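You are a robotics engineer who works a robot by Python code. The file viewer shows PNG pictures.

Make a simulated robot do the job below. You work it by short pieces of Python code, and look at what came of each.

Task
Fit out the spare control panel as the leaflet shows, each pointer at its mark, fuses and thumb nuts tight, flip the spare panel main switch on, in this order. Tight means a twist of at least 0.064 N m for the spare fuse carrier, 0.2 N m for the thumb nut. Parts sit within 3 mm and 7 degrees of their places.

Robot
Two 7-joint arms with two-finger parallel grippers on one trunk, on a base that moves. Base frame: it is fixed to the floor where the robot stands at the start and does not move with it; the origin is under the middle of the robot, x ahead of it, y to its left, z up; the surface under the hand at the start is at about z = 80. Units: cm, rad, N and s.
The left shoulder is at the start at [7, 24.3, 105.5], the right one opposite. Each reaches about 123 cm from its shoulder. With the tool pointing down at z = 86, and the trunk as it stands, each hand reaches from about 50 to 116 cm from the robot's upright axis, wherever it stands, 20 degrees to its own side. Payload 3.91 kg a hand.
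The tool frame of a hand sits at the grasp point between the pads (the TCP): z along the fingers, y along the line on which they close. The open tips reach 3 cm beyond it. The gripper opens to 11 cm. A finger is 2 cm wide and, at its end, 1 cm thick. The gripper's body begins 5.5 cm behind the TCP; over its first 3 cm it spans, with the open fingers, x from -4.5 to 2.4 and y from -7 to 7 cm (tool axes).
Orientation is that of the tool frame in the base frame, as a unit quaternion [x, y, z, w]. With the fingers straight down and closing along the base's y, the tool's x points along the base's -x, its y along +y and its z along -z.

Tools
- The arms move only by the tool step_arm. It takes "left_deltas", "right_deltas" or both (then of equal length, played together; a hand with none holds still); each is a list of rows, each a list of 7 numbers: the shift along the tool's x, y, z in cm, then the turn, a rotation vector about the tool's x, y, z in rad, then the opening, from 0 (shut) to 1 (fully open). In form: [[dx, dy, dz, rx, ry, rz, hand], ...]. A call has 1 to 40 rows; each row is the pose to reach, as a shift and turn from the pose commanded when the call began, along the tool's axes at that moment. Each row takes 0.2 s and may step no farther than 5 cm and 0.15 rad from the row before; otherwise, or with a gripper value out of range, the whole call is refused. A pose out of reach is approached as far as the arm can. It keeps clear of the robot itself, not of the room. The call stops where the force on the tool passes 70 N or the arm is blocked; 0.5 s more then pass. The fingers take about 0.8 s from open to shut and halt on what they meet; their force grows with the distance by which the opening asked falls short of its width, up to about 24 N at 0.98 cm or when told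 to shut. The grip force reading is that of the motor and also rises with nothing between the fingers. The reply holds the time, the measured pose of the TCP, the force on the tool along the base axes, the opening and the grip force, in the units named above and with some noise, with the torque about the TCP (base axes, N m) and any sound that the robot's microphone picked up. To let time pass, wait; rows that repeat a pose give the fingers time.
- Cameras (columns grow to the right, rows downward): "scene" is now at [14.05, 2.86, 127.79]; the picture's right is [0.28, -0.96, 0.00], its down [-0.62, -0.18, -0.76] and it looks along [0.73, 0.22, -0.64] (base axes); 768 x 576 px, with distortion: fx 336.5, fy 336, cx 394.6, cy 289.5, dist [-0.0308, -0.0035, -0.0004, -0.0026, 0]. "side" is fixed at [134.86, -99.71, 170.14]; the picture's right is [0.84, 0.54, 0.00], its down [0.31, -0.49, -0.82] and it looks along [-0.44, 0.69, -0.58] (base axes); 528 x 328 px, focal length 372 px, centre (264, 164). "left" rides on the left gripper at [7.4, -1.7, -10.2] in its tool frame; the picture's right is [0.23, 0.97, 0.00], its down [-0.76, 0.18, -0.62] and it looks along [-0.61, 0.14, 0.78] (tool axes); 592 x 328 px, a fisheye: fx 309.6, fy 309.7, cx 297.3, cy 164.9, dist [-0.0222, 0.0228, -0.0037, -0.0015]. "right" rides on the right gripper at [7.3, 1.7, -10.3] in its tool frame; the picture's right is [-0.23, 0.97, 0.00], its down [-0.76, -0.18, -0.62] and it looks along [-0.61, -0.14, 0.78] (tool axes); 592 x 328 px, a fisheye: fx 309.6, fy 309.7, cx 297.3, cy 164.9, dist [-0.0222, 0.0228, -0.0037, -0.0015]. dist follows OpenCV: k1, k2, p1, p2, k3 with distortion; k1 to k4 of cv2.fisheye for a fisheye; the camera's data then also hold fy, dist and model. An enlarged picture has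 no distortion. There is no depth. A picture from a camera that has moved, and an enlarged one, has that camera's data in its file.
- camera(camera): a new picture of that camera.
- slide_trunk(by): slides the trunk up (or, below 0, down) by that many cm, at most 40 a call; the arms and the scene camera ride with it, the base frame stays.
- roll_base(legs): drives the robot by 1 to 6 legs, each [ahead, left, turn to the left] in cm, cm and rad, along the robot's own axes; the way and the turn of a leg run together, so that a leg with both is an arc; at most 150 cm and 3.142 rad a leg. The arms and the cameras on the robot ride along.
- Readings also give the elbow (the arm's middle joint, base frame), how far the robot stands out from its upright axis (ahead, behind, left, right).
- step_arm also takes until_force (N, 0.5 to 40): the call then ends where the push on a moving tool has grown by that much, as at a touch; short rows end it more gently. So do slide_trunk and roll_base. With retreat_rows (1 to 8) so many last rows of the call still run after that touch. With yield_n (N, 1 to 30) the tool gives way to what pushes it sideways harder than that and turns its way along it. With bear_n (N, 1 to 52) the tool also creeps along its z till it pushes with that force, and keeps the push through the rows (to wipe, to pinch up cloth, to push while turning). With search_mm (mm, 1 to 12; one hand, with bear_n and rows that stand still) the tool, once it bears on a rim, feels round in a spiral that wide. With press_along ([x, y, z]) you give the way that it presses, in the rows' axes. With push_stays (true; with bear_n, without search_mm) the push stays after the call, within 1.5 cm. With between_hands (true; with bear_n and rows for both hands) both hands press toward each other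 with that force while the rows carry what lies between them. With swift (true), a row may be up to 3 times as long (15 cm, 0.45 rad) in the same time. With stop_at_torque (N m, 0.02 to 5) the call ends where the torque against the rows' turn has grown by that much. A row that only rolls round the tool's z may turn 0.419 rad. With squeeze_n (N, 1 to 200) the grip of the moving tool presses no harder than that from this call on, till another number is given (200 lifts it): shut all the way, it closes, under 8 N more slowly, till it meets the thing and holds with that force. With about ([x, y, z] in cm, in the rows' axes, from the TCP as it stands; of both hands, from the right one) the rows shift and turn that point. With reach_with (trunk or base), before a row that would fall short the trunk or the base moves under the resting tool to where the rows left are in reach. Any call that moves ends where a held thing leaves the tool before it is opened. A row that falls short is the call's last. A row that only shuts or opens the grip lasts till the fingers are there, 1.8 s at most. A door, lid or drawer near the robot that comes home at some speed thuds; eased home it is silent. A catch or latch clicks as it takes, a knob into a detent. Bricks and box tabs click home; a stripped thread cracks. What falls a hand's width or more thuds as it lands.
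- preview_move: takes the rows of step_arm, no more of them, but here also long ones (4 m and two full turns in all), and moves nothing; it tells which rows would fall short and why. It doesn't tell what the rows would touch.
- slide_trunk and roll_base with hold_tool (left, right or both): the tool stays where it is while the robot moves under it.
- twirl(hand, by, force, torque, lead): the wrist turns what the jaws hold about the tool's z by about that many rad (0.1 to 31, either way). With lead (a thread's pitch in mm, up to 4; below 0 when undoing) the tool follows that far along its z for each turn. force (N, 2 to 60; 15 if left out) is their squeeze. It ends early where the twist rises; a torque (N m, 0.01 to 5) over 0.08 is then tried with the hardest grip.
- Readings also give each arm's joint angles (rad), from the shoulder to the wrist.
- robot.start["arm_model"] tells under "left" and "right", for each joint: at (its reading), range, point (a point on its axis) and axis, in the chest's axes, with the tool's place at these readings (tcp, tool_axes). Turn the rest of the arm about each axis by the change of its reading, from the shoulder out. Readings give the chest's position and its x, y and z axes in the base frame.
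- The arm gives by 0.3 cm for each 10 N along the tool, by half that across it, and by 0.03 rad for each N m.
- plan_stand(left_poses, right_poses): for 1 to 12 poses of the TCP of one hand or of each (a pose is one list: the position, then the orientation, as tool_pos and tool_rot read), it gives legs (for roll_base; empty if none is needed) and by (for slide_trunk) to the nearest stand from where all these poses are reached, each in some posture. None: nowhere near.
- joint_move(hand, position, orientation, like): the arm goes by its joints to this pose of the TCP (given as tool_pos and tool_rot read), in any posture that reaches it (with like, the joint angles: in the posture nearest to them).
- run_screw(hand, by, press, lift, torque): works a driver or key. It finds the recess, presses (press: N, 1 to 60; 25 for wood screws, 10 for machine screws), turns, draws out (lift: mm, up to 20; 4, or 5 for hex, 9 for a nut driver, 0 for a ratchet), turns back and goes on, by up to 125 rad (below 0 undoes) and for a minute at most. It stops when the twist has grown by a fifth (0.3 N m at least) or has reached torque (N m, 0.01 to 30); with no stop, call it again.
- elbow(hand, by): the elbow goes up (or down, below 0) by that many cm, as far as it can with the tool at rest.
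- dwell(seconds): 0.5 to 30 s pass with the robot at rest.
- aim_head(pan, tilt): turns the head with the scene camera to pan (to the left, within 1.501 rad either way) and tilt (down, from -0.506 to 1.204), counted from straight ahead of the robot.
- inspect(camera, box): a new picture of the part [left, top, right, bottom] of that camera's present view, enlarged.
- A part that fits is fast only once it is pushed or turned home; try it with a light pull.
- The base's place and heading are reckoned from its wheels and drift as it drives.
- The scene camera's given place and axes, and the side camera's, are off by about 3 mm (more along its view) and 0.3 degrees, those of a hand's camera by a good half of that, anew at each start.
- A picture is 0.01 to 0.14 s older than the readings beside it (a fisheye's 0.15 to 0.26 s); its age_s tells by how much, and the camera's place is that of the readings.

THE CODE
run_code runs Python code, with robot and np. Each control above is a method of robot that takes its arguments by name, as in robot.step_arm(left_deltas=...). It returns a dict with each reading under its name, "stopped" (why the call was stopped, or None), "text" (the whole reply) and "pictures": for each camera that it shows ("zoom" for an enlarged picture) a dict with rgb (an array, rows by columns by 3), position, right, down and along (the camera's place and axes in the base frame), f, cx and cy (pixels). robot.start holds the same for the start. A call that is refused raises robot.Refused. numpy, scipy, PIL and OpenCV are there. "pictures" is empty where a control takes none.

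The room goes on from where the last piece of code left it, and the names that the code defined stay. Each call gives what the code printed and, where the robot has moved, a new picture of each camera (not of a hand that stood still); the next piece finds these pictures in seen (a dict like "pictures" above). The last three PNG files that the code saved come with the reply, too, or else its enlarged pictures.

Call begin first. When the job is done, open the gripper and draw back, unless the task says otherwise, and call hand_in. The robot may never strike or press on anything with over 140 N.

Request:
begin()

```text
The code runs in /workdir/runs/start0.
time: 0.0
left_tool_pos: [54.24, 65.75, 118.62]
left_tool_rot: [0.0, 1.0, 0.001, -0.001]
left_contact_force: [-0.1, 0.9, -0.9]
left_wrist_torque: [0.0, 0.03, -0.02]
left_finger_gap: 11.01
left_gripper_force: 0.2
left_joint angles: [0.244, 1.899, 0.113, 1.82, 1.979, -1.826, 0.279]
left_elbow: [6.04, 75.32, 123.84]
right_tool_pos: [63.87, 5.61, 114.17]
right_tool_rot: [0.001, 1.0, -0.001, -0.001]
right_contact_force: [-0.4, -0.4, -0.4]
right_wrist_torque: [0.0, 0.0, 0.03]
right_finger_gap: 11.0
right_gripper_force: 0.0
right_joint angles: [1.651, 0.349, -1.117, 1.838, -1.36, 2.009, -1.59]
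right_elbow: [58.69, -39.41, 111.33]
trunk travel left (down, up): [-50.0, 44.0]
robot x, y, heading: [-0.23, 0.13, -0.002]
stands out: [70.3, 27.0, 84.5, 47.8]
chest position: [0.73, 0.36, 105.75]
chest axes: [[1.0, 0.0, -0.0069], [0.0, 1.0, -0.0035], [0.0069, 0.0035, 1.0]]
head pan, tilt: [0.288, 0.693]
at 0 s; pictures: scene, right, left, side
```

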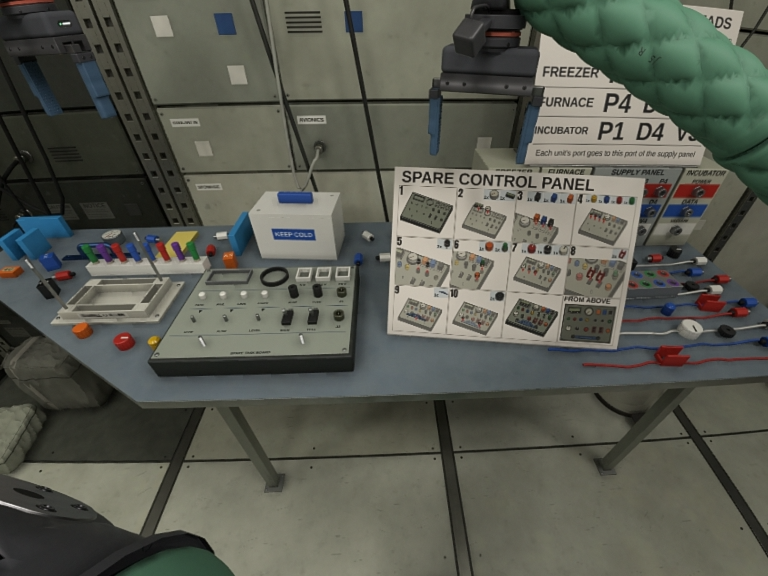

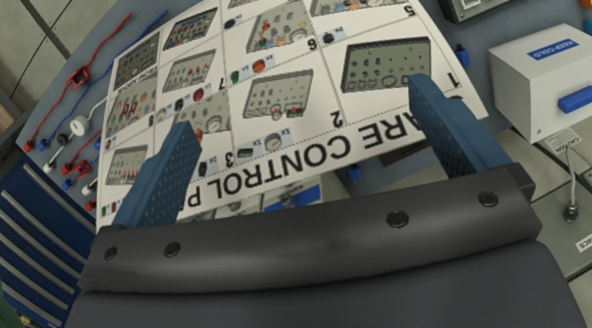

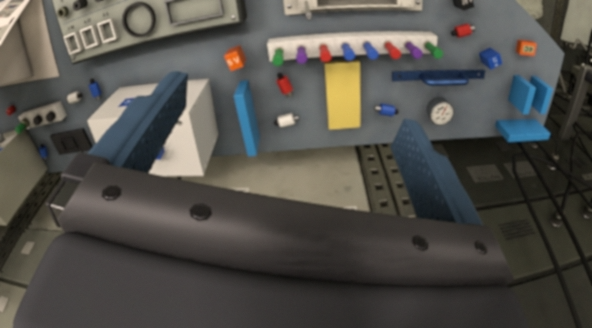

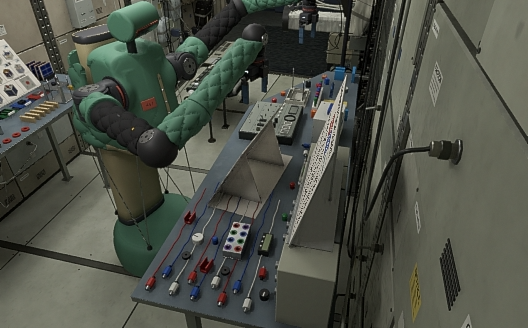

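```python
from PIL import Image
print(robot.start.keys())
print(robot.start['arm_model'])
def save(img,name,scale=1):
    im=Image.fromarray(np.asarray(img).astype(np.uint8))
    if scale!=1: im=im.resize((int(im.width*scale),int(im.height*scale)),Image.LANCZOS)
    im.save(name)
r=robot.inspect(camera='scene',box=[380,160,650,355])
print(r['text']); z=r['pictures']['zoom']; print(z['rgb'].shape, {k:v for k,v in z.items() if k!='rgb'})
save(z['rgb'],'a.png')
r=robot.inspect(camera='scene',box=[140,250,380,390]); save(r['pictures']['zoom']['rgb'],'b.png')
r=robot.inspect(camera='scene',box=[0,190,260,370]); save(r['pictures']['zoom']['rgb'],'c.png')
```

```text
dict_keys(['stopped', 'text', 'time', 'left_tool_pos', 'left_tool_rot', 'left_contact_force', 'left_wrist_torque', 'left_finger_gap', 'left_gripper_force', 'left_joint angles', 'left_elbow', 'right_tool_pos', 'right_tool_rot', 'right_contact_force', 'right_wrist_torque', 'right_finger_gap', 'right_gripper_force', 'right_joint angles', 'right_elbow', 'trunk travel left (down, up)', 'robot x, y, heading', 'stands out', 'chest position', 'chest axes', 'head pan, tilt', 'pictures', 'arm_model'])
{'left': {'at': [0.24382, 1.89822, 0.11362, 1.81968, 1.97833, -1.82527, 0.27995], 'range': [[-1.15192, 2.96706], [-0.40143, 2.56563], [-2.56563, 2.56563], [0.03491, 2.51327], [-2.86234, 2.86234], [-2.00713, 2.00713], [-3.00197, 3.00197]], 'point': [[6.28, 15.22, -0.24], [6.28, 23.88, -0.21], [4.98, 39.23, 4.9], [5.43, 74.89, 18.12], [20.81, 73.96, 23.75], [52.26, 64.81, 32.65], [52.33, 64.84, 27.15]], 'axis': [[0.0, -1.0, -0.0035], [0.9687, -0.0008, 0.2481], [0.0798, -0.9458, -0.3148], [0.3432, 0.3226, -0.8821], [-0.9267, 0.2694, -0.262], [-0.2766, -0.9609, -0.0097], [-0.0129, -0.0064, 0.9999]], 'slides': [False, False, False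, False, False, False, False], 'tcp': [52.51, 64.93, 13.65], 'tool_axes': [[-0.9999, 0.0005, -0.0129], [0.0004, 1.0, 0.0064], [0.0129, 0.0064, -0.9999]]}, 'right': {'at': [1.65161, 0.34889, -1.11614, 1.83731, -1.36014, 2.0087, -1.58947], 'range': [[-1.15192, 2.96706], [-0.40143, 2.56563], [-2.56563, 2.56563], [0.03491, 2.51327], [-2.86234, 2.86234], [-2.00713, 2.00713], [-3.00197, 3.00197]], 'point': [[6.28, -15.95, -0.35], [6.28, -24.62, -0.38], [21.47, -30.17, 0.94], [57.9, -39.99, 5.74], [61.7, -25.97, 13.35], [62.09, 4.69, 27.93], [62.16, 4.72, 22.43]], 'axis': [[0.0, -1.0, -0.0035], [0.0875, 0.0035, -0.9962], [0.9362, -0.3421, 0.0811], [-0.2282, -0.4158, 0.8804], [0.0115, 0.903, 0.4294], [-0.9997, 0.0188, -0.0126], [0.0128, 0.0058, -0.9999]], 'slides': [False, False, False, False, False, False, False], 'tcp': [62.33, 4.8, 8.93], 'tool_axes': [[-0.9999, 0.0001, -0.0128], [0.0, 1.0, 0.0058], [0.0128, 0.0058, -0.9999]]}}
2.76 times; it has an f, cx and cy of its own
(576, 768, 3) {'position': array([ 14.05,   2.86, 127.79]), 'right': array([ 0.2837, -0.9589,  0.0014]), 'down': array([-0.618 , -0.184 , -0.7643]), 'along': array([ 0.7332,  0.216 , -0.6448]), 'f': 928.1, 'cx': 40.1, 'cy': 379.0, 'age_s': 0.105}
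at 0 s; pictures: a.png, b.png, c.png
```

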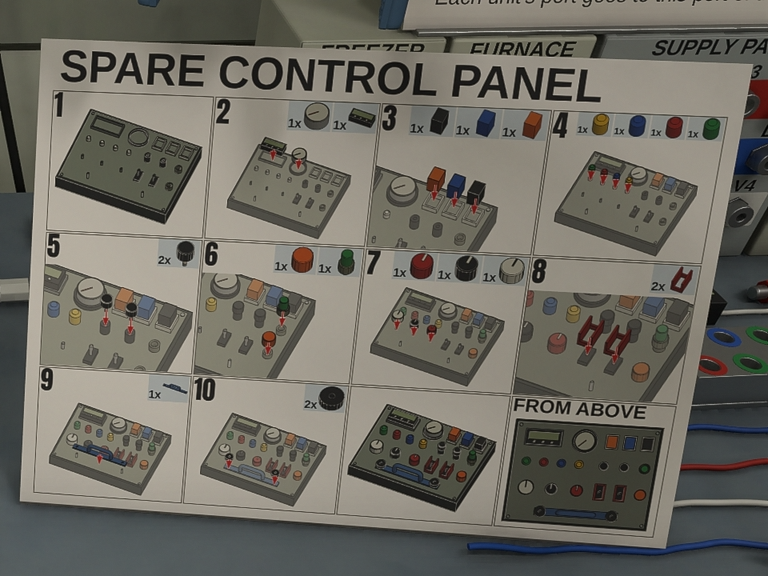

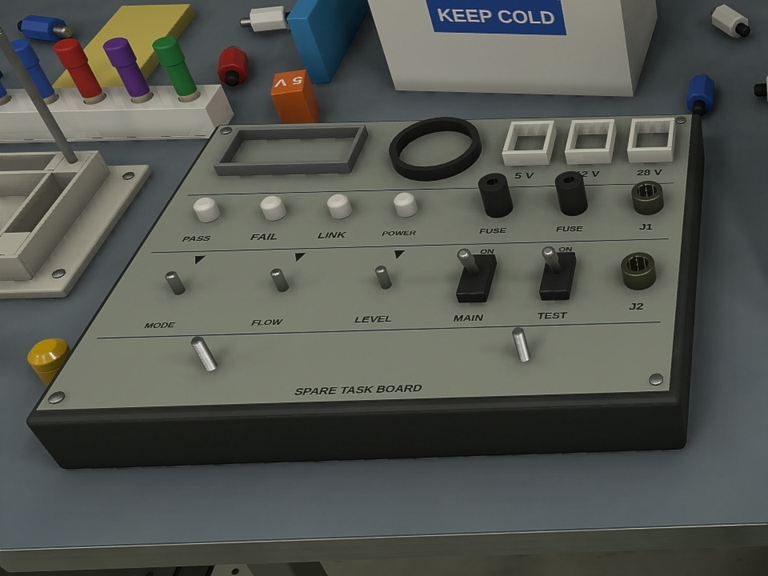

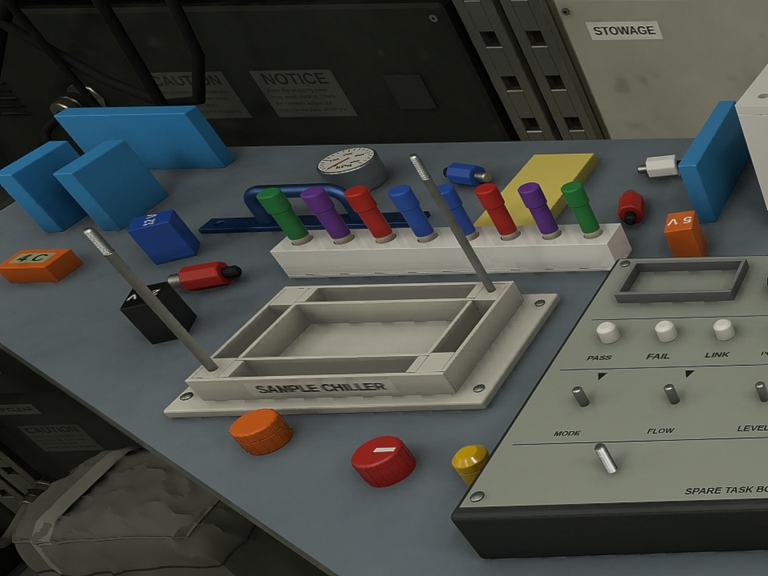

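```python
def zoom(cam,box,name=None):
    r=robot.inspect(camera=cam,box=[int(round(b)) for b in box]); z=r['pictures']['zoom']
    if name: save(z['rgb'],name)
    return z
z=zoom('scene',[392,180,520,276],'a.png')
z=zoom('scene',[510,183,638,279],'b.png')
z=zoom('scene',[385,260,513,356],'c.png')
```

```text
at 0 s; pictures: a.png, b.png, c.png
```

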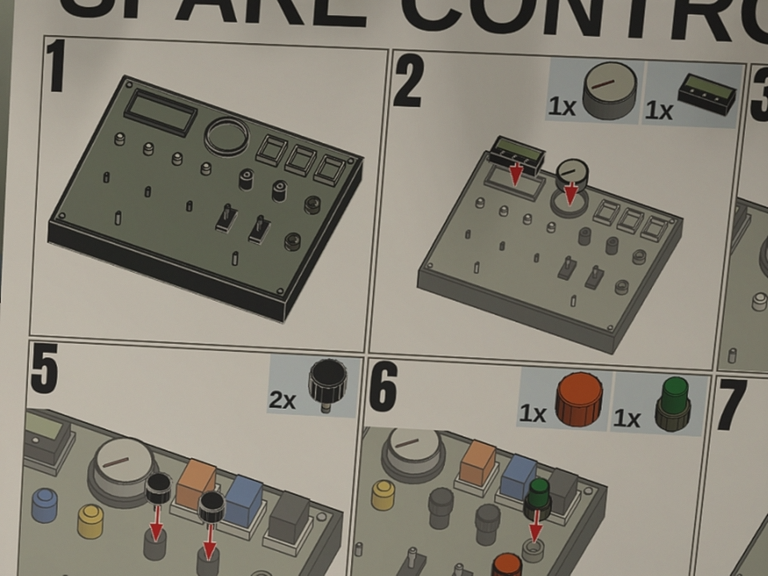

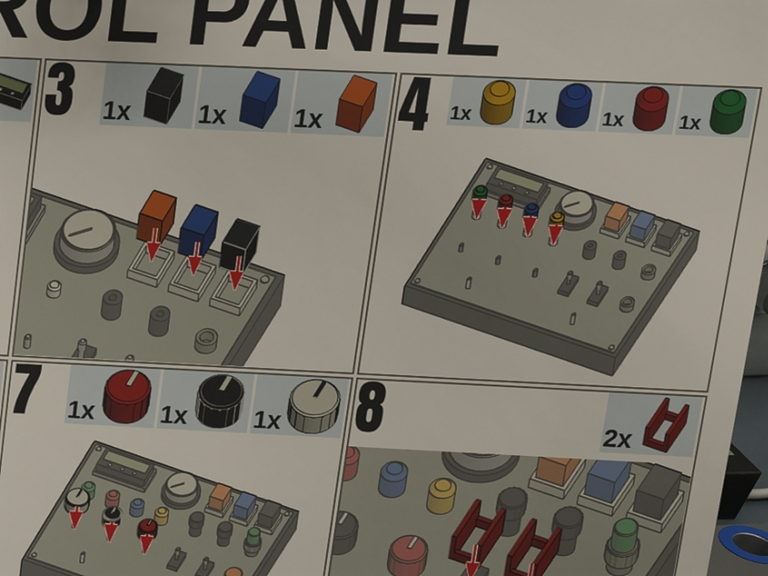

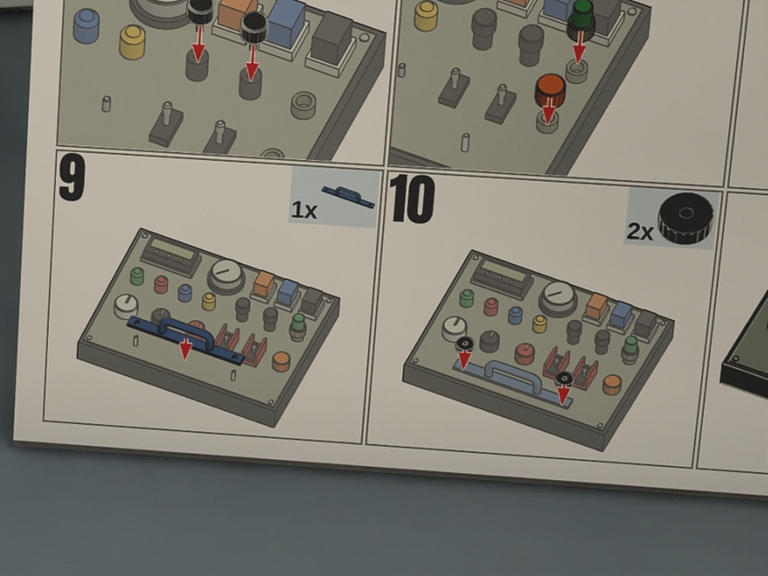

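```python
z=zoom('scene',[500,260,628,356],'a.png')
z=zoom('scene',[550,290,630,350],'b.png')
z=zoom('scene',[590,220,768,380],'c.png')
```

```text
at 0 s; pictures: a.png, b.png, c.png
```

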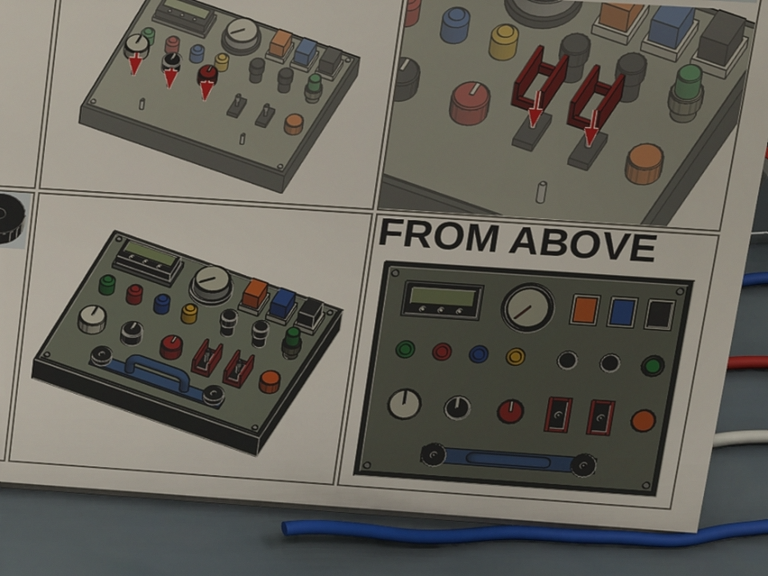

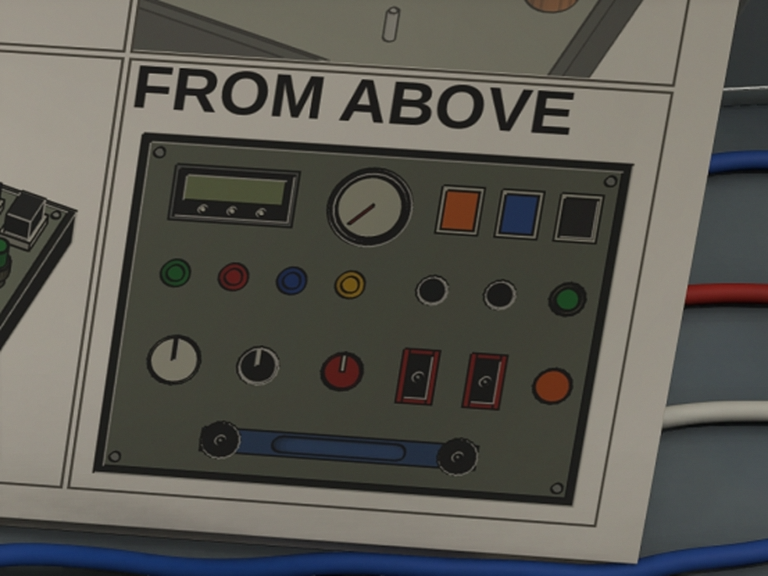

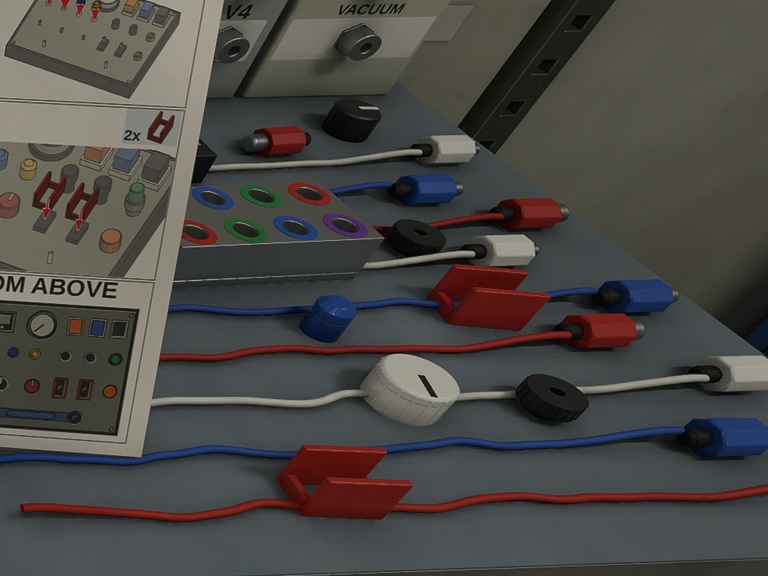

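```python
import time
z=zoom('side',[190,180,330,290],'a.png')
z=zoom('side',[230,60,370,170],'b.png')
z=zoom('left',[0,40,200,180],'c.png')
```

```text
at 0 s; pictures: a.png, b.png, c.png
```

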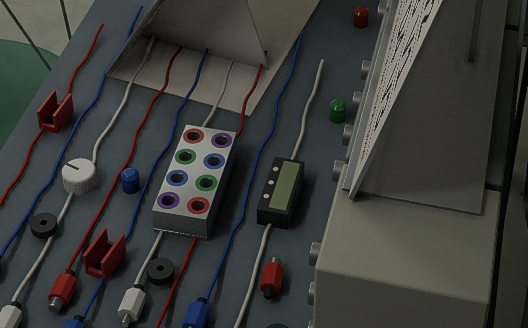

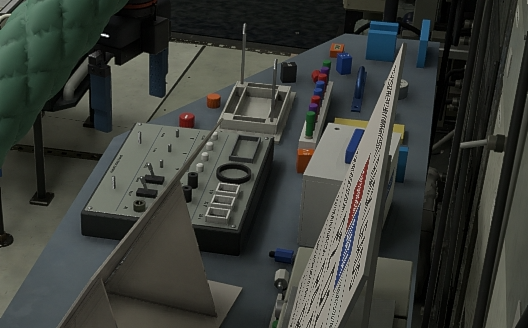

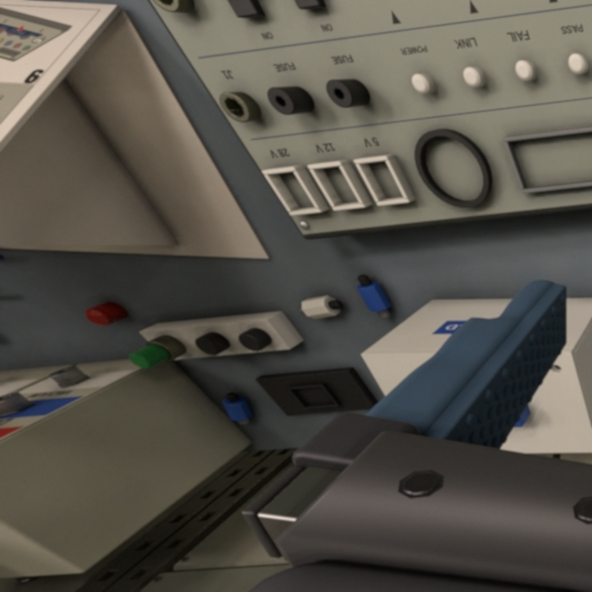

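```python
lib = r'''
import numpy as np, cv2, time
from PIL import Image, ImageDraw
from scipy.spatial.transform import Rotation as Rot
np.set_printoptions(precision=3,suppress=True,linewidth=150)
def save(img,name,scale=1):
    im=Image.fromarray(np.asarray(img).astype(np.uint8))
    if scale!=1: im=im.resize((int(im.width*scale),int(im.height*scale)),Image.LANCZOS)
    im.save(name)
def zoom(cam,box,name=None):
    r=robot.inspect(camera=cam,box=[int(round(b)) for b in box]); z=r['pictures']['zoom']
    if name: save(z['rgb'],name)
    return z
def camR(p): return np.array([p['right'],p['down'],p['along']],float)
def project(p,P):
    P=np.asarray(P,float); sh=P.shape[:-1]; Q=(P.reshape(-1,3)-np.array(p['position']))@camR(p).T
    fx=p['f']; fy=p.get('fy',fx); d=p.get('dist',None)
    z=np.where(Q[:,2]>1e-6,Q[:,2],1e-6); x=Q[:,0]/z; y=Q[:,1]/z
    if d is not None:
        if 'fish' in str(p.get('model','')):
            r=np.hypot(x,y)+1e-12; t=np.arctan(r); td=t*(1+d[0]*t**2+d[1]*t**4+d[2]*t**6+d[3]*t**8); x=x*td/r; y=y*td/r
        else:
            r2=np.minimum(x*x+y*y,4); k=1+d[0]*r2+d[1]*r2**2+d[4]*r2**3
            x,y=x*k+2*d[2]*x*y+d[3]*(r2+2*x*x), y*k+d[2]*(r2+2*y*y)+2*d[3]*x*y
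    return np.stack([fx*x+p['cx'],fy*y+p['cy']],-1).reshape(sh+(2,))
def ray(p,u,v):
    fx=p['f']; fy=p.get('fy',fx); d=p.get('dist',None)
    K=np.array([[fx,0,p['cx']],[0,fy,p['cy']],[0,0,1.]])
    if d is None: x,y=(u-p['cx'])/fx,(v-p['cy'])/fy
    elif 'fish' in str(p.get('model','')): x,y=cv2.fisheye.undistortPoints(np.array([[[u,v]]],float),K,np.array(d,float))[0,0]
    else: x,y=cv2.undistortPoints(np.array([[[u,v]]],float),K,np.array(d,float))[0,0]
    w=np.array([x,y,1.])@camR(p); return w/np.linalg.norm(w)
def onz(p,u,v,z):
    w=ray(p,u,v); o=np.array(p['position'],float); return o+w*(z-o[2])/w[2]
def tri(obs):
    A=np.zeros((3,3)); b=np.zeros(3); L=[]
    for p,u,v in obs:
        w=ray(p,u,v); o=np.array(p['position'],float); M=np.eye(3)-np.outer(w,w); A+=M; b+=M@o; L.append((M,o))
    X=np.linalg.solve(A,b); return X,[round(float(np.linalg.norm(M@(X-o))),3) for M,o in L]
def ortho(p,x0,x1,y0,y1,z,s=10,name=None,grid=5):
    # picture up = +x, picture left = +y
    H=int((x1-x0)*s); W=int((y1-y0)*s)
    X=x1-(np.arange(H)+.5)/s; Y=y1-(np.arange(W)+.5)/s
    P=np.stack([np.repeat(X[:,None],W,1),np.repeat(Y[None],H,0),np.full((H,W),z)],-1)
    uv=project(p,P).astype(np.float32)
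    im=cv2.remap(np.ascontiguousarray(p['rgb']),uv[...,0],uv[...,1],cv2.INTER_CUBIC)
    if grid:
        ov=im.copy()
        for x in np.arange(np.ceil(x0/grid)*grid,x1,grid):
            r=int((x1-x)*s); cv2.line(ov,(0,r),(W,r),(255,255,0),1)
        for y in np.arange(np.ceil(y0/grid)*grid,y1,grid):
            c=int((y1-y)*s); cv2.line(ov,(c,0),(c,H),(255,255,0),1)
        im=cv2.addWeighted(im,.78,ov,.22,0)
        for x in np.arange(np.ceil(x0/grid)*grid,x1,grid): cv2.putText(im,'%g'%x,(1,int((x1-x)*s)-2),0,.38,(255,255,0),1,cv2.LINE_AA)
        for y in np.arange(np.ceil(y0/grid)*grid,y1,grid): cv2.putText(im,'%g'%y,(int((y1-y)*s)+2,10),0,.38,(255,255,0),1,cv2.LINE_AA)
    if name: save(im,name)
    return im
'''
open('lib1.py','w').write(lib); exec(lib)
P0=robot.start['pictures']
for k,p in P0.items(): print(k,{a:b for a,b in p.items() if a!='rgb'})
ortho(P0['scene'],35,105,-60,110,80,6,'a.png',10)
ortho(P0['side'],35,105,-60,110,80,6,'b.png',10)
ortho(P0['left'],35,105,-20,110,80,7,'c.png',10)
```

```text
scene {'position': array([ 14.05,   2.86, 127.79]), 'right': array([ 0.284, -0.959,  0.001]), 'down': array([-0.618, -0.184, -0.764]), 'along': array([ 0.733,  0.216, -0.645]), 'f': 336.5, 'cx': 394.6, 'cy': 289.5, 'fy': 336.0, 'dist': array([-0.031, -0.004, -0.   , -0.003,  0.   ]), 'model': 'radial', 'age_s': 0.105}
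right {'position': array([ 56.62,   7.37, 124.6 ]), 'right': array([ 0.227,  0.974, -0.001]), 'down': array([ 0.762, -0.177,  0.623]), 'along': array([ 0.606, -0.142, -0.782]), 'f': 309.6, 'cx': 297.3, 'cy': 164.9, 'fy': 309.7, 'dist': array([-0.022,  0.023, -0.004, -0.002]), 'model': 'fisheye', 'age_s': 0.204}
left {'position': array([ 46.77,  63.96, 128.93]), 'right': array([-0.226,  0.974,  0.   ]), 'down': array([0.763, 0.177, 0.622]), 'along': array([ 0.606,  0.141, -0.783]), 'f': 309.6, 'cx': 297.3, 'cy': 164.9, 'fy': 309.7, 'dist': array([-0.022,  0.023, -0.004, -0.002]), 'model': 'fisheye', 'age_s': 0.196}
side {'position': array([134.86, -99.71, 170.14]), 'right': array([0.844, 0.537, 0.   ]), 'down': array([ 0.309, -0.486, -0.818]), 'along': array([-0.439,  0.69 , -0.576]), 'f': 371.8, 'cx': 264.0, 'cy': 164.0, 'age_s': 0.098}
at 0 s; pictures: a.png, b.png, c.png
```

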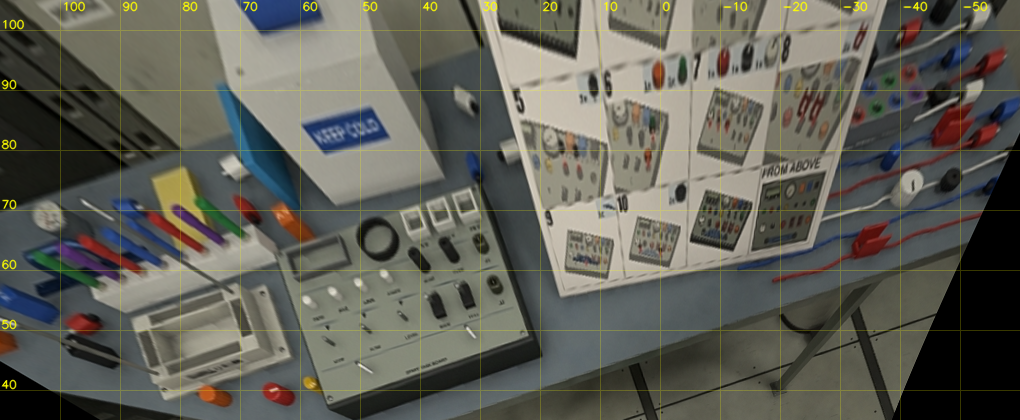

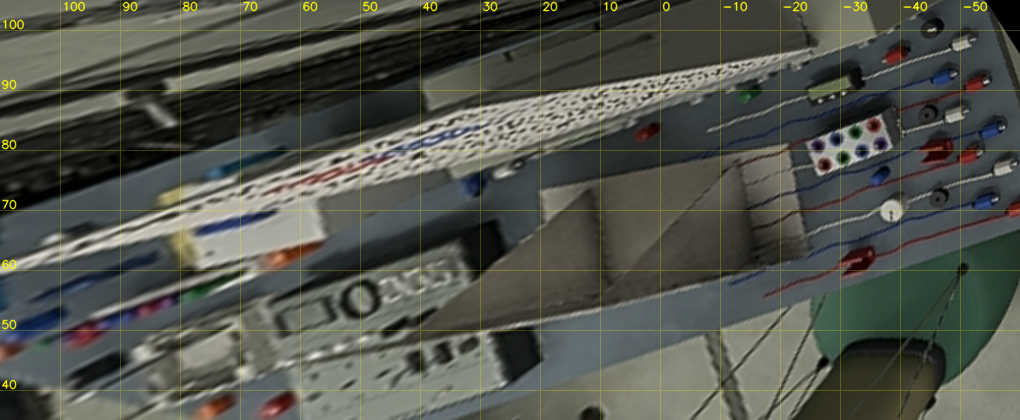

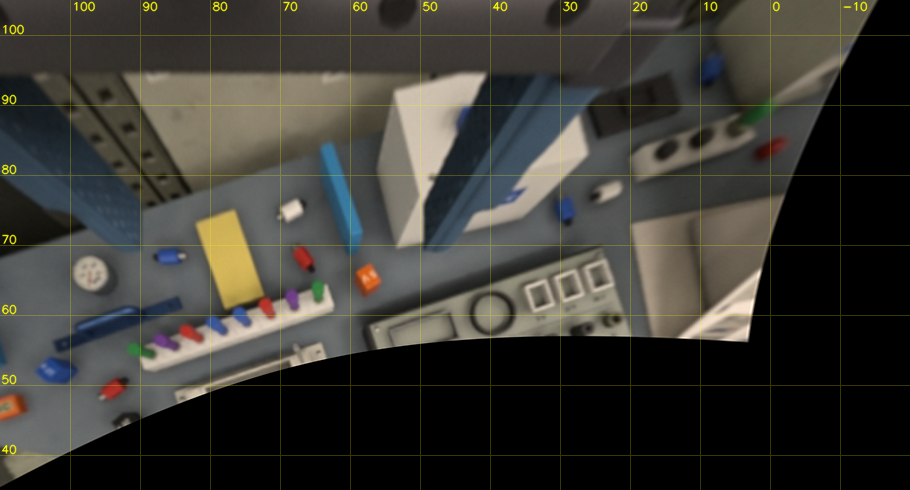

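```python
r=robot.slide_trunk(by=22)
print(r['text'])
S1=robot.camera(camera='scene')['pictures']['scene']
r=robot.aim_head(pan=-0.25,tilt=0.75); S2=robot.camera(camera='scene')['pictures']['scene']; save(S2['rgb'],'a.png')
r=robot.aim_head(pan=0.85,tilt=0.75); S3=robot.camera(camera='scene')['pictures']['scene']; save(S3['rgb'],'b.png')
r=robot.aim_head(pan=0.288,tilt=0.75)
```

```text
time: 3.3
left_tool_pos: [54.2, 65.77, 140.59]
left_tool_rot: [0.0, 1.0, 0.0, -0.001]
left_contact_force: [0.3, 0.3, 0.8]
left_wrist_torque: [-0.02, 0.06, 0.04]
left_finger_gap: 11.01
left_gripper_force: 0.0
left_joint angles: [0.246, 1.897, 0.117, 1.822, 1.981, -1.831, 0.283]
left_elbow: [6.39, 75.18, 145.56]
right_tool_pos: [64.0, 5.67, 136.14]
right_tool_rot: [0.001, 1.0, -0.001, -0.001]
right_contact_force: [0.4, 0.6, 0.3]
right_wrist_torque: [0.01, -0.01, -0.03]
right_finger_gap: 11.0
right_gripper_force: 0.1
right_joint angles: [1.655, 0.349, -1.115, 1.838, -1.356, 2.011, -1.587]
right_elbow: [58.73, -39.63, 133.53]
trunk travel left (down, up): [-72.0, 22.0]
robot x, y, heading: [-0.23, 0.13, -0.002]
stands out: [70.4, 27.0, 84.6, 47.7]
chest position: [0.89, 0.55, 127.68]
chest axes: [[1.0, 0.0, -0.007], [0.0, 1.0, -0.0035], [0.007, 0.0035, 1.0]]
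head pan, tilt: [0.288, 0.693]
at 8 s; pictures: scene, right, left, side, a.png, b.png
```

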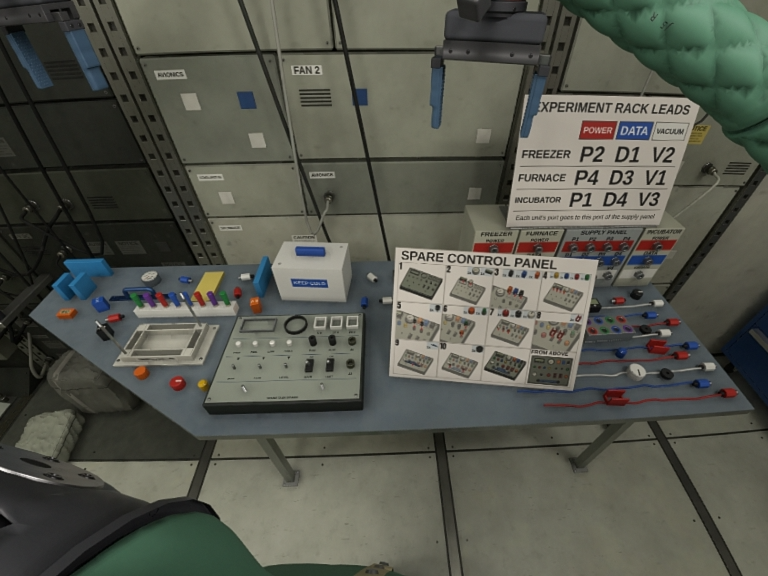

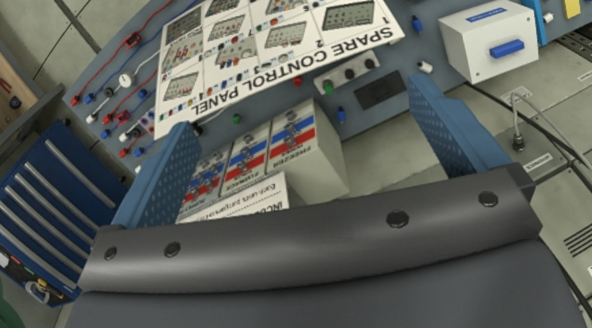

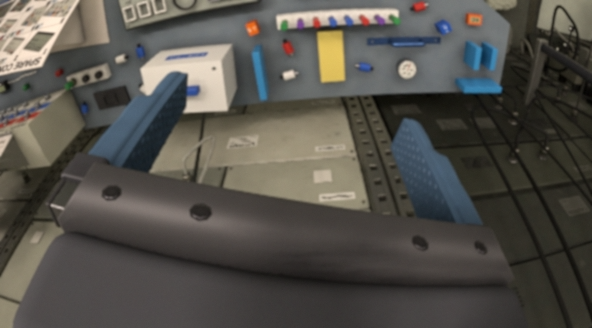

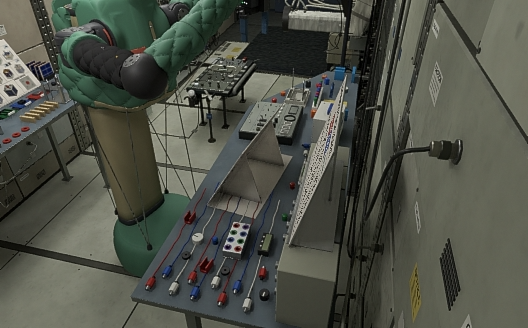

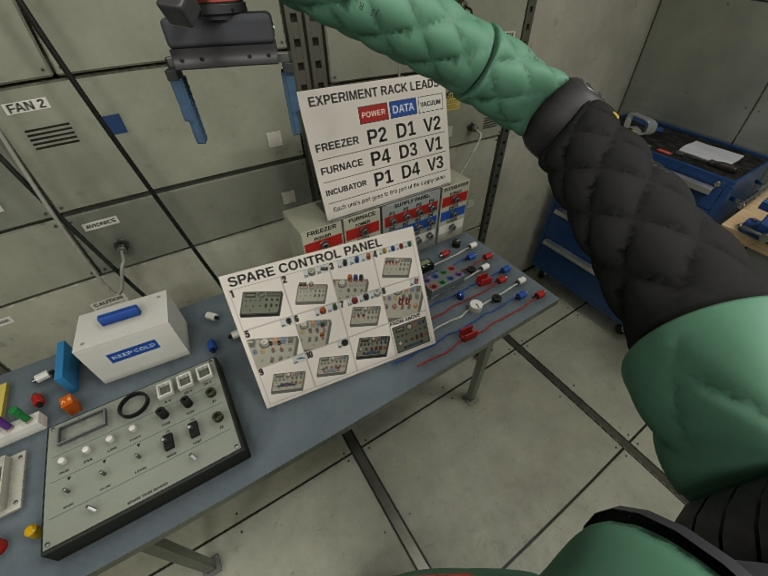

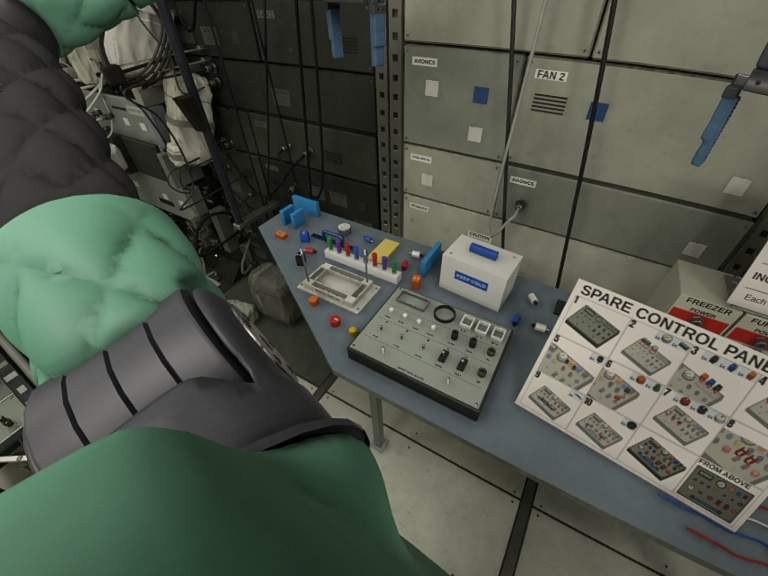

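```python
S4=seen['scene']; A=P0['scene']
TH=0.288
def toB(P,th=None):
    th=TH if th is None else th
    c,s=np.cos(th),np.sin(th); P=np.asarray(P,float); return np.stack([c*P[...,0]+s*P[...,1],-s*P[...,0]+c*P[...,1],P[...,2]],-1)
for n,a,b in [('leafTL',(394,167),(395,248)),('leafTR',(646,179),(598,259)),('leafBL',(387,334),(390,376)),('leafBR',(618,350),(574,391)),('signTR',(743,11),(698,96)),('signBL',(524,163),(507,226)),('coldFL',(248,213),(271,263)),('coldH',(295,195),(310,249)),('rodL',(28,260),(95,321)),('rodR',(135,234),(168,297)),('panFL',(148,362),(203,405)),('panFR',(355,357),(364,402)),('panBR',(356,266),(365,313)),('benchFL',(142,403),(198,436))]:
    X,e=tri([(A,*a),(S4,*b)]); print(n,X,toB(X),e)
for p in [(198,436),(754,409),(30,315),(677,285),(55,266)]: print(p,toB(onz(S4,*p,80)))
```

```text
leafTL [ 69.314  19.232 106.753] [ 71.922  -1.248 106.753] [0.035, 0.035]
leafTR [ 78.294 -22.439 106.467] [ 68.696 -43.753 106.467] [0.163, 0.163]
leafBL [55.248 16.329 80.184] [57.61  -0.036 80.184] [0.146, 0.146]
leafBR [ 63.15  -25.435  80.378] [ 53.324 -42.324  80.378] [0.029, 0.029]
signTR [115.506 -41.188 130.896] [ 99.05  -72.3   130.896] [0.443, 0.443]
signBL [ 93.315  -3.746 101.831] [ 88.407 -30.096 101.831] [0.168, 0.168]
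coldFL [74.181 56.851 90.184] [87.274 33.44  90.184] [0.212, 0.212]
coldH [78.859 46.292 93.991] [88.76  21.987 93.991] [0.032, 0.032]
rodL [41.286 79.768 94.118] [62.242 64.756 94.118] [0.119, 0.119]
rodR [53.032 68.578 94.225] [70.326 50.69  94.225] [1.293, 1.293]
panFL [35.005 50.745 83.894] [47.977 38.713 83.894] [0.101, 0.101]
panFR [45.268 18.692 84.462] [48.713  5.065 84.462] [0.001, 0.001]
panBR [68.942 27.527 84.257] [73.921  6.811 84.257] [0.304, 0.304]
benchFL [30.658 51.237 78.07 ] [43.949 40.418 78.07 ] [0.024, 0.024]
(198, 436) [43.161 39.275 80.   ]
(754, 409) [ 48.017 -83.203  80.   ]
(30, 315) [ 76.458 102.979  80.   ]
(677, 285) [ 89.726 -89.959  80.   ]
(55, 266) [ 98.552 111.902  80.   ]
at 8 s; pictures: none, as the robot has not moved
```

```python
r=robot.roll_base(legs=[[0,0,0.33]])
print(r['text'])
r=robot.aim_head(pan=0.0,tilt=0.8)
for i in range(5):
    r=robot.dwell(seconds=0.5); print(r['left_tool_pos'],r['left_tool_rot'],r['right_tool_pos'],r['left_contact_force'],r['left_wrist_torque'])
print({k:(v if k not in('text','pictures') else None) for k,v in r.items()})
```

```text
time: 9.3
left_tool_pos: [29.77, 79.82, 140.63]
left_tool_rot: [-0.166, 0.986, 0.0, -0.001]
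left_contact_force: [0.1, 0.5, 0.2]
left_wrist_torque: [0.0, -0.02, -0.02]
left_finger_gap: 11.01
left_gripper_force: 0.0
left_joint angles: [0.241, 1.899, 0.119, 1.82, 1.981, -1.827, 0.283]
left_elbow: [-18.59, 73.3, 145.93]
right_tool_pos: [58.87, 26.11, 136.21]
right_tool_rot: [-0.165, 0.986, -0.002, -0.002]
right_contact_force: [-0.7, 0.2, 0.2]
right_wrist_torque: [0.02, 0.02, 0.02]
right_finger_gap: 11.0
right_gripper_force: 0.1
right_joint angles: [1.653, 0.351, -1.115, 1.838, -1.356, 2.011, -1.59]
right_elbow: [68.37, -18.31, 133.44]
trunk travel left (down, up): [-71.8, 22.2]
robot x, y, heading: [-0.15, 0.11, 0.334]
stands out: [70.5, 27.0, 84.5, 48.0]
chest position: [0.77, 0.61, 127.63]
chest axes: [[0.9445, 0.3286, -0.0074], [-0.3286, 0.9445, -0.0028], [0.006, 0.0051, 1.0]]
head pan, tilt: [0.29, 0.749]
[29.56, 79.89, 140.58] [-0.166, 0.986, 0.0, 0.0] [58.65, 26.15, 136.13] [0.2, -0.1, 0.5] [-0.04, 0.04, -0.05]
[29.57, 79.88, 140.58] [-0.166, 0.986, 0.0, 0.0] [58.65, 26.15, 136.13] [0.7, 0.3, -0.1] [-0.05, 0.0, -0.02]
[29.56, 79.89, 140.58] [-0.166, 0.986, 0.0, 0.0] [58.65, 26.15, 136.13] [-0.5, 0.1, -0.5] [-0.03, 0.01, 0.01]
[29.56, 79.89, 140.58] [-0.166, 0.986, 0.0, 0.0] [58.65, 26.15, 136.13] [0.1, 0.2, -0.7] [0.01, 0.02, 0.02]
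[29.56, 79.89, 140.58] [-0.166, 0.986, 0.0, 0.0] [58.65, 26.15, 136.13] [0.3, 0.5, 0.3] [0.05, 0.03, -0.04]
{'stopped': None, 'text': None, 'time': 13.1, 'left_tool_pos': [29.56, 79.89, 140.58], 'left_tool_rot': [-0.166, 0.986, 0.0, 0.0], 'left_contact_force': [0.3, 0.5, 0.3], 'left_mean force': [-0.12, -0.05, -0.22], 'left_wrist_torque': [0.05, 0.03, -0.04], 'left_finger_gap': 11.01, 'left_gripper_force': 0.1, 'left_joint angles': [0.246, 1.897, 0.117, 1.82, 1.981, -1.829, 0.283], 'left_elbow': [-18.87, 73.3, 145.35], 'right_tool_pos': [58.65, 26.15, 136.13], 'right_tool_rot': [-0.166, 0.986, -0.002, -0.001], 'right_contact_force': [0.1, 0.1, 0.5], 'right_mean force': [-0.1, 0.05, -0.04], 'right_wrist_torque': [0.01, 0.0, -0.03], 'right_finger_gap': 11.0, 'right_gripper_force': 0.0, 'right_joint angles': [1.655, 0.351, -1.115, 1.838, -1.356, 2.011, -1.588], 'right_elbow': [68.64, -18.12, 132.99], 'trunk travel left (down, up)': [-71.8, 22.2], 'robot x, y, heading': [-0.15, 0.11, 0.334], 'stands out': [70.4, 27.0, 84.6, 47.8], 'chest position': [0.72, 0.78, 127.58], 'chest axes': [[0.9445, 0.3285, -0.0069], [-0.3286, 0.9445, -0.0035], [0.0054, 0.0056, 1.0]], 'head pan, tilt': [0.0, 0.799], 'pictures': None}
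at 13 s; pictures: scene, right, left, side
```

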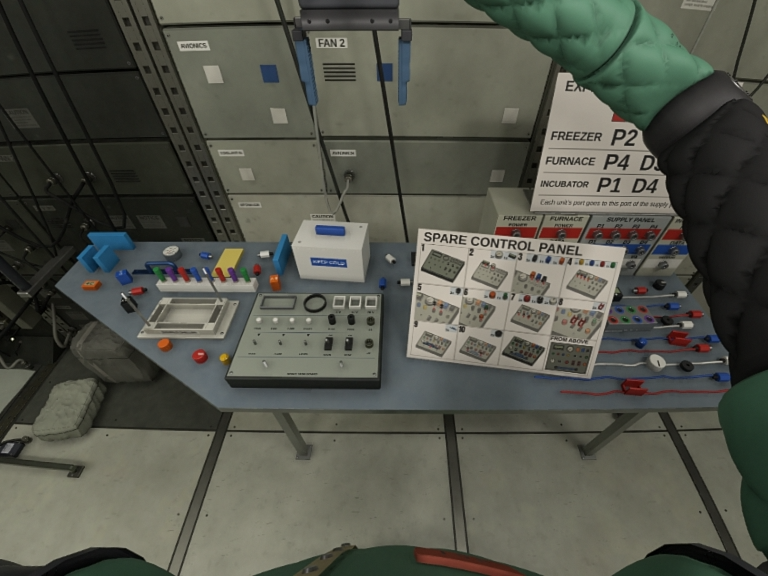

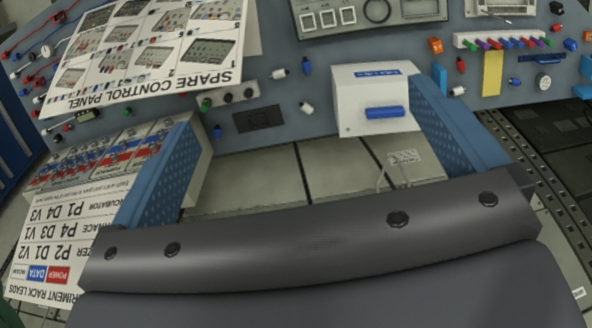

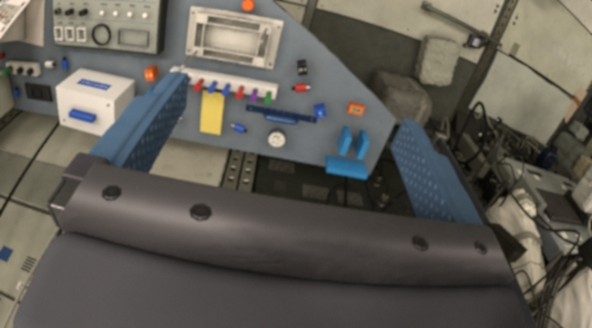

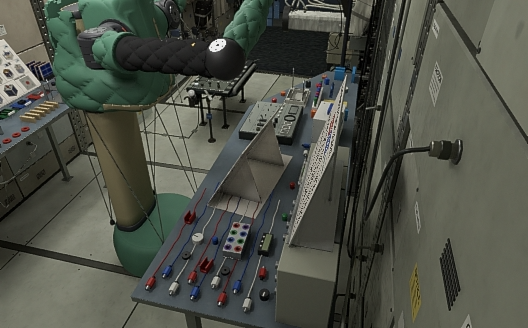

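```python
lib2 = r'''
TH=0.334
RW=Rot.from_euler('z',-TH).as_matrix()   # base -> W
RD=np.diag([-1.,1,-1])
ST={}
GRIP={'left':1.0,'right':1.0}
def upd(r):
    for k,v in r.items():
        if k!='pictures': ST[k]=v
    return r
def pose(h):
    return RW@np.array(ST[h+'_tool_pos'],float), RW@Rot.from_quat(ST[h+'_tool_rot']).as_matrix()
def Rz(a): return Rot.from_euler('z',a).as_matrix()
def Rx(a): return Rot.from_euler('x',a).as_matrix()
def Ry(a): return Rot.from_euler('y',a).as_matrix()
def down(yaw=0.,pitch=0.):
    # pitch>0: fingers lean back toward the camera side, so that the camera looks more steeply down
    return Rz(yaw)@Ry(pitch)@RD
def yawof(R): return np.arctan2(-R[0,1],R[1,1])
def basepose(p,R): return list(map(float,RW.T@np.array(p,float)))+list(map(float,Rot.from_matrix(RW.T@R).as_quat()))
def force(h,mean=False):
    return RW@np.array(ST[h+('_mean force' if mean else '_contact_force')],float)
def show(h):
    p,R=pose(h); y=yawof(R)
    print(h,'p',p.round(2),'yaw %.1f'%np.degrees(y),'zax',R[:,2].round(3),'F',force(h).round(1),'T',(RW@np.array(ST[h+'_wrist_torque'])).round(2),'gap',ST[h+'_finger_gap'],'gf',ST[h+'_gripper_force'],'elb',(RW@np.array(ST[h+'_elbow'])).round(0),'q',np.round(ST[h+'_joint angles'],2),'stop',ST['stopped'])
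def mkrows(h,wps,g=None,step=3.0,astep=0.12,start=None):
    p0,R0=pose(h) if start is None else start
    g=GRIP[h] if g is None else g
    rows=[]; pa,Ra=p0,R0
    for p,R in wps:
        p=pa if p is None else np.array(p,float); R=Ra if R is None else R
        rv=Rot.from_matrix(Ra.T@R).as_rotvec()
        n=max(1,int(np.ceil(max(np.linalg.norm(p-pa)/step,np.linalg.norm(rv)/astep))))
        for i in range(1,n+1):
            t=i/n; pp=pa+(p-pa)*t; RR=Ra@Rot.from_rotvec(rv*t).as_matrix()
            rows.append([*map(float,R0.T@(pp-p0)),*map(float,Rot.from_matrix(R0.T@RR).as_rotvec()),float(g)])
        pa,Ra=p,R
    return rows
def arm(h,rows,**kw):
    GRIP[h]=rows[-1][6]
    return upd(robot.step_arm(**{h+'_deltas':rows},**kw))
def extra(r):
    L=[l for l in r['text'].split('\n') if not any(l.startswith(s) for s in ('time','left_','right_','trunk travel','robot x','stands out','chest','head pan'))]
    return ' | '.join(l for l in L if l.strip())
def go(h,p=None,R=None,g=None,step=3.0,astep=0.12,fine=False,**kw):
    p0,R0=pose(h); p=p0 if p is None else np.array(p,float); R=R0 if R is None else R
    for it in range(6):
        rows=mkrows(h,[(p,R)],g,step,astep); more=len(rows)>40
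        r=arm(h,rows[:40],**kw)
        e=extra(r)
        if e: print('  note:',e)
        if r['stopped'] or not more: break
    if fine and not r['stopped']:
        for it in range(3):
            q,Q=pose(h)
            if np.linalg.norm(q-p)<0.025 and np.linalg.norm(Rot.from_matrix(Q.T@R).as_rotvec())<0.004: break
            rows=mkrows(h,[(p,R)],g); r=arm(h,rows+rows[-1:])
    return r
def rel(h,d,**kw): return go(h,pose(h)[0]+np.array(d,float),**kw)
def grip(h,gap,**kw):
    g=float(np.clip(gap/11.,0,1)); r=arm(h,[[0,0,0,0,0,0,g]]*2,**kw)
    e=extra(r)
    if e: print('  note:',e)
    return r
def rest(t=0.5): return upd(robot.dwell(seconds=t))
def prev(h,wps):
    r=robot.preview_move(**{h+'_deltas':mkrows(h,wps,step=400,astep=3)}); return r['text']
def toW(p):
    q=dict(p)
    for k in ('position','right','down','along'): q[k]=RW@np.array(p[k],float)
    return q
CAL={}
def fix(p,cam):
    q=toW(p); q['cam']=cam; q['raw']={k:q[k].copy() for k in ('position','right','down','along')}
    if cam in('left','right'): q['tool']=pose(cam); q['gap']=ST[cam+'_finger_gap']
    return recal(q)
def recal(q,c=None):
    c=CAL.get(q['cam']) if c is None else c
    if c is None: return q
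    q=dict(q); C=np.array([q['raw'][k] for k in('right','down','along')]).T
    q['position']=q['raw']['position']+C@c[:3]; C=C@Rot.from_rotvec(c[3:6]).as_matrix()
    q['right'],q['down'],q['along']=C.T
    return q
def pic(cam,name=None):
    r=robot.camera(camera=cam); q=fix(r['pictures'][cam],cam)
    if name: save(q['rgb'],name)
    return q
def zm(cam,box,name=None):
    r=robot.inspect(camera=cam,box=[int(round(b)) for b in box]); q=fix(r['pictures']['zoom'],cam)
    if name: save(q['rgb'],name)
    return q
def zat(cam,P,half=50,name=None,base=None):
    b=pic(cam) if base is None else base
    u,v=project(b,P); H,W=b['rgb'].shape[:2]
    u=np.clip(u,half,W-half); v=np.clip(v,half,H-half)
    return zm(cam,[u-half,v-half,u+half,v+half],name)
'''
open('lib2.py','w').write(lib2); exec(lib2)
rest(); show('left'); show('right')
print(prev('left',[([62,20,110],down(0))]))
for n,p in [('gauge',[94,70,84]),('blue',[82,80,84]),('yellow',[56,41,84]),('pan',[70,8,88])]:
    print(n,prev('left',[(p,down(0))]))
for n,p in [('knob',[80,-75,84]),('guard',[48,-51,84]),('fuse',[83,-14,86]),('pan',[71,30,88]),('pan',[57,32,88])]:
    print(n,prev('right',[(p,down(0))]))
```

```text
left p [ 54.12  65.78 140.58] yaw -0.0 zax [ 0.  0. -1.] F [-0.4  0.1  0.4] T [ 0.02  0.03 -0.02] gap 11.01 gf 0.0 elb [  6.  75. 145.] q [ 0.25  1.9   0.12  1.82  1.98 -1.83  0.28] stop None
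right p [ 63.98   5.48 136.13] yaw -0.0 zax [-0.003 -0.004 -1.   ] F [ 0.4 -0.1  0.1] T [ 0.   -0.02  0.01] gap 11.0 gf 0.2 elb [ 59. -40. 133.] q [ 1.66  0.35 -1.12  1.84 -1.36  2.01 -1.59] stop None
every row is in reach
gauge left hand would fall short: row 1 (row 1: joint 1, 2, 5 at its end (1 is at the shoulder); short by 11.3 cm and 0.0 rad; another posture of the arm reaches the last pose; with reach_with the robot looks for a place from which the rows are in reach)
blue left hand would fall short: row 1 (row 1: joint 1 at its end (1 is at the shoulder); short by 5.8 cm and 0.0 rad; another posture of the arm reaches the last pose; with reach_with the robot looks for a place from which the rows are in reach)
yellow every row is in reach
pan left hand would fall short: row 1 (row 1: joint 1, 2 at its end (1 is at the shoulder); short by 10.2 cm and 0.0 rad; another posture of the arm reaches the last pose; with reach_with the robot looks for a place from which the rows are in reach)
knob right hand would fall short: row 1 (row 1: joint 7 at its end (1 is at the shoulder); short by 5.2 cm and 0.017 rad; another posture of the arm reaches the last pose; with reach_with the robot looks for a place from which the rows are in reach)
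guard every row is in reach
fuse every row is in reach
pan every row is in reach
pan every row is in reach
at 14 s; pictures: scene, side
```

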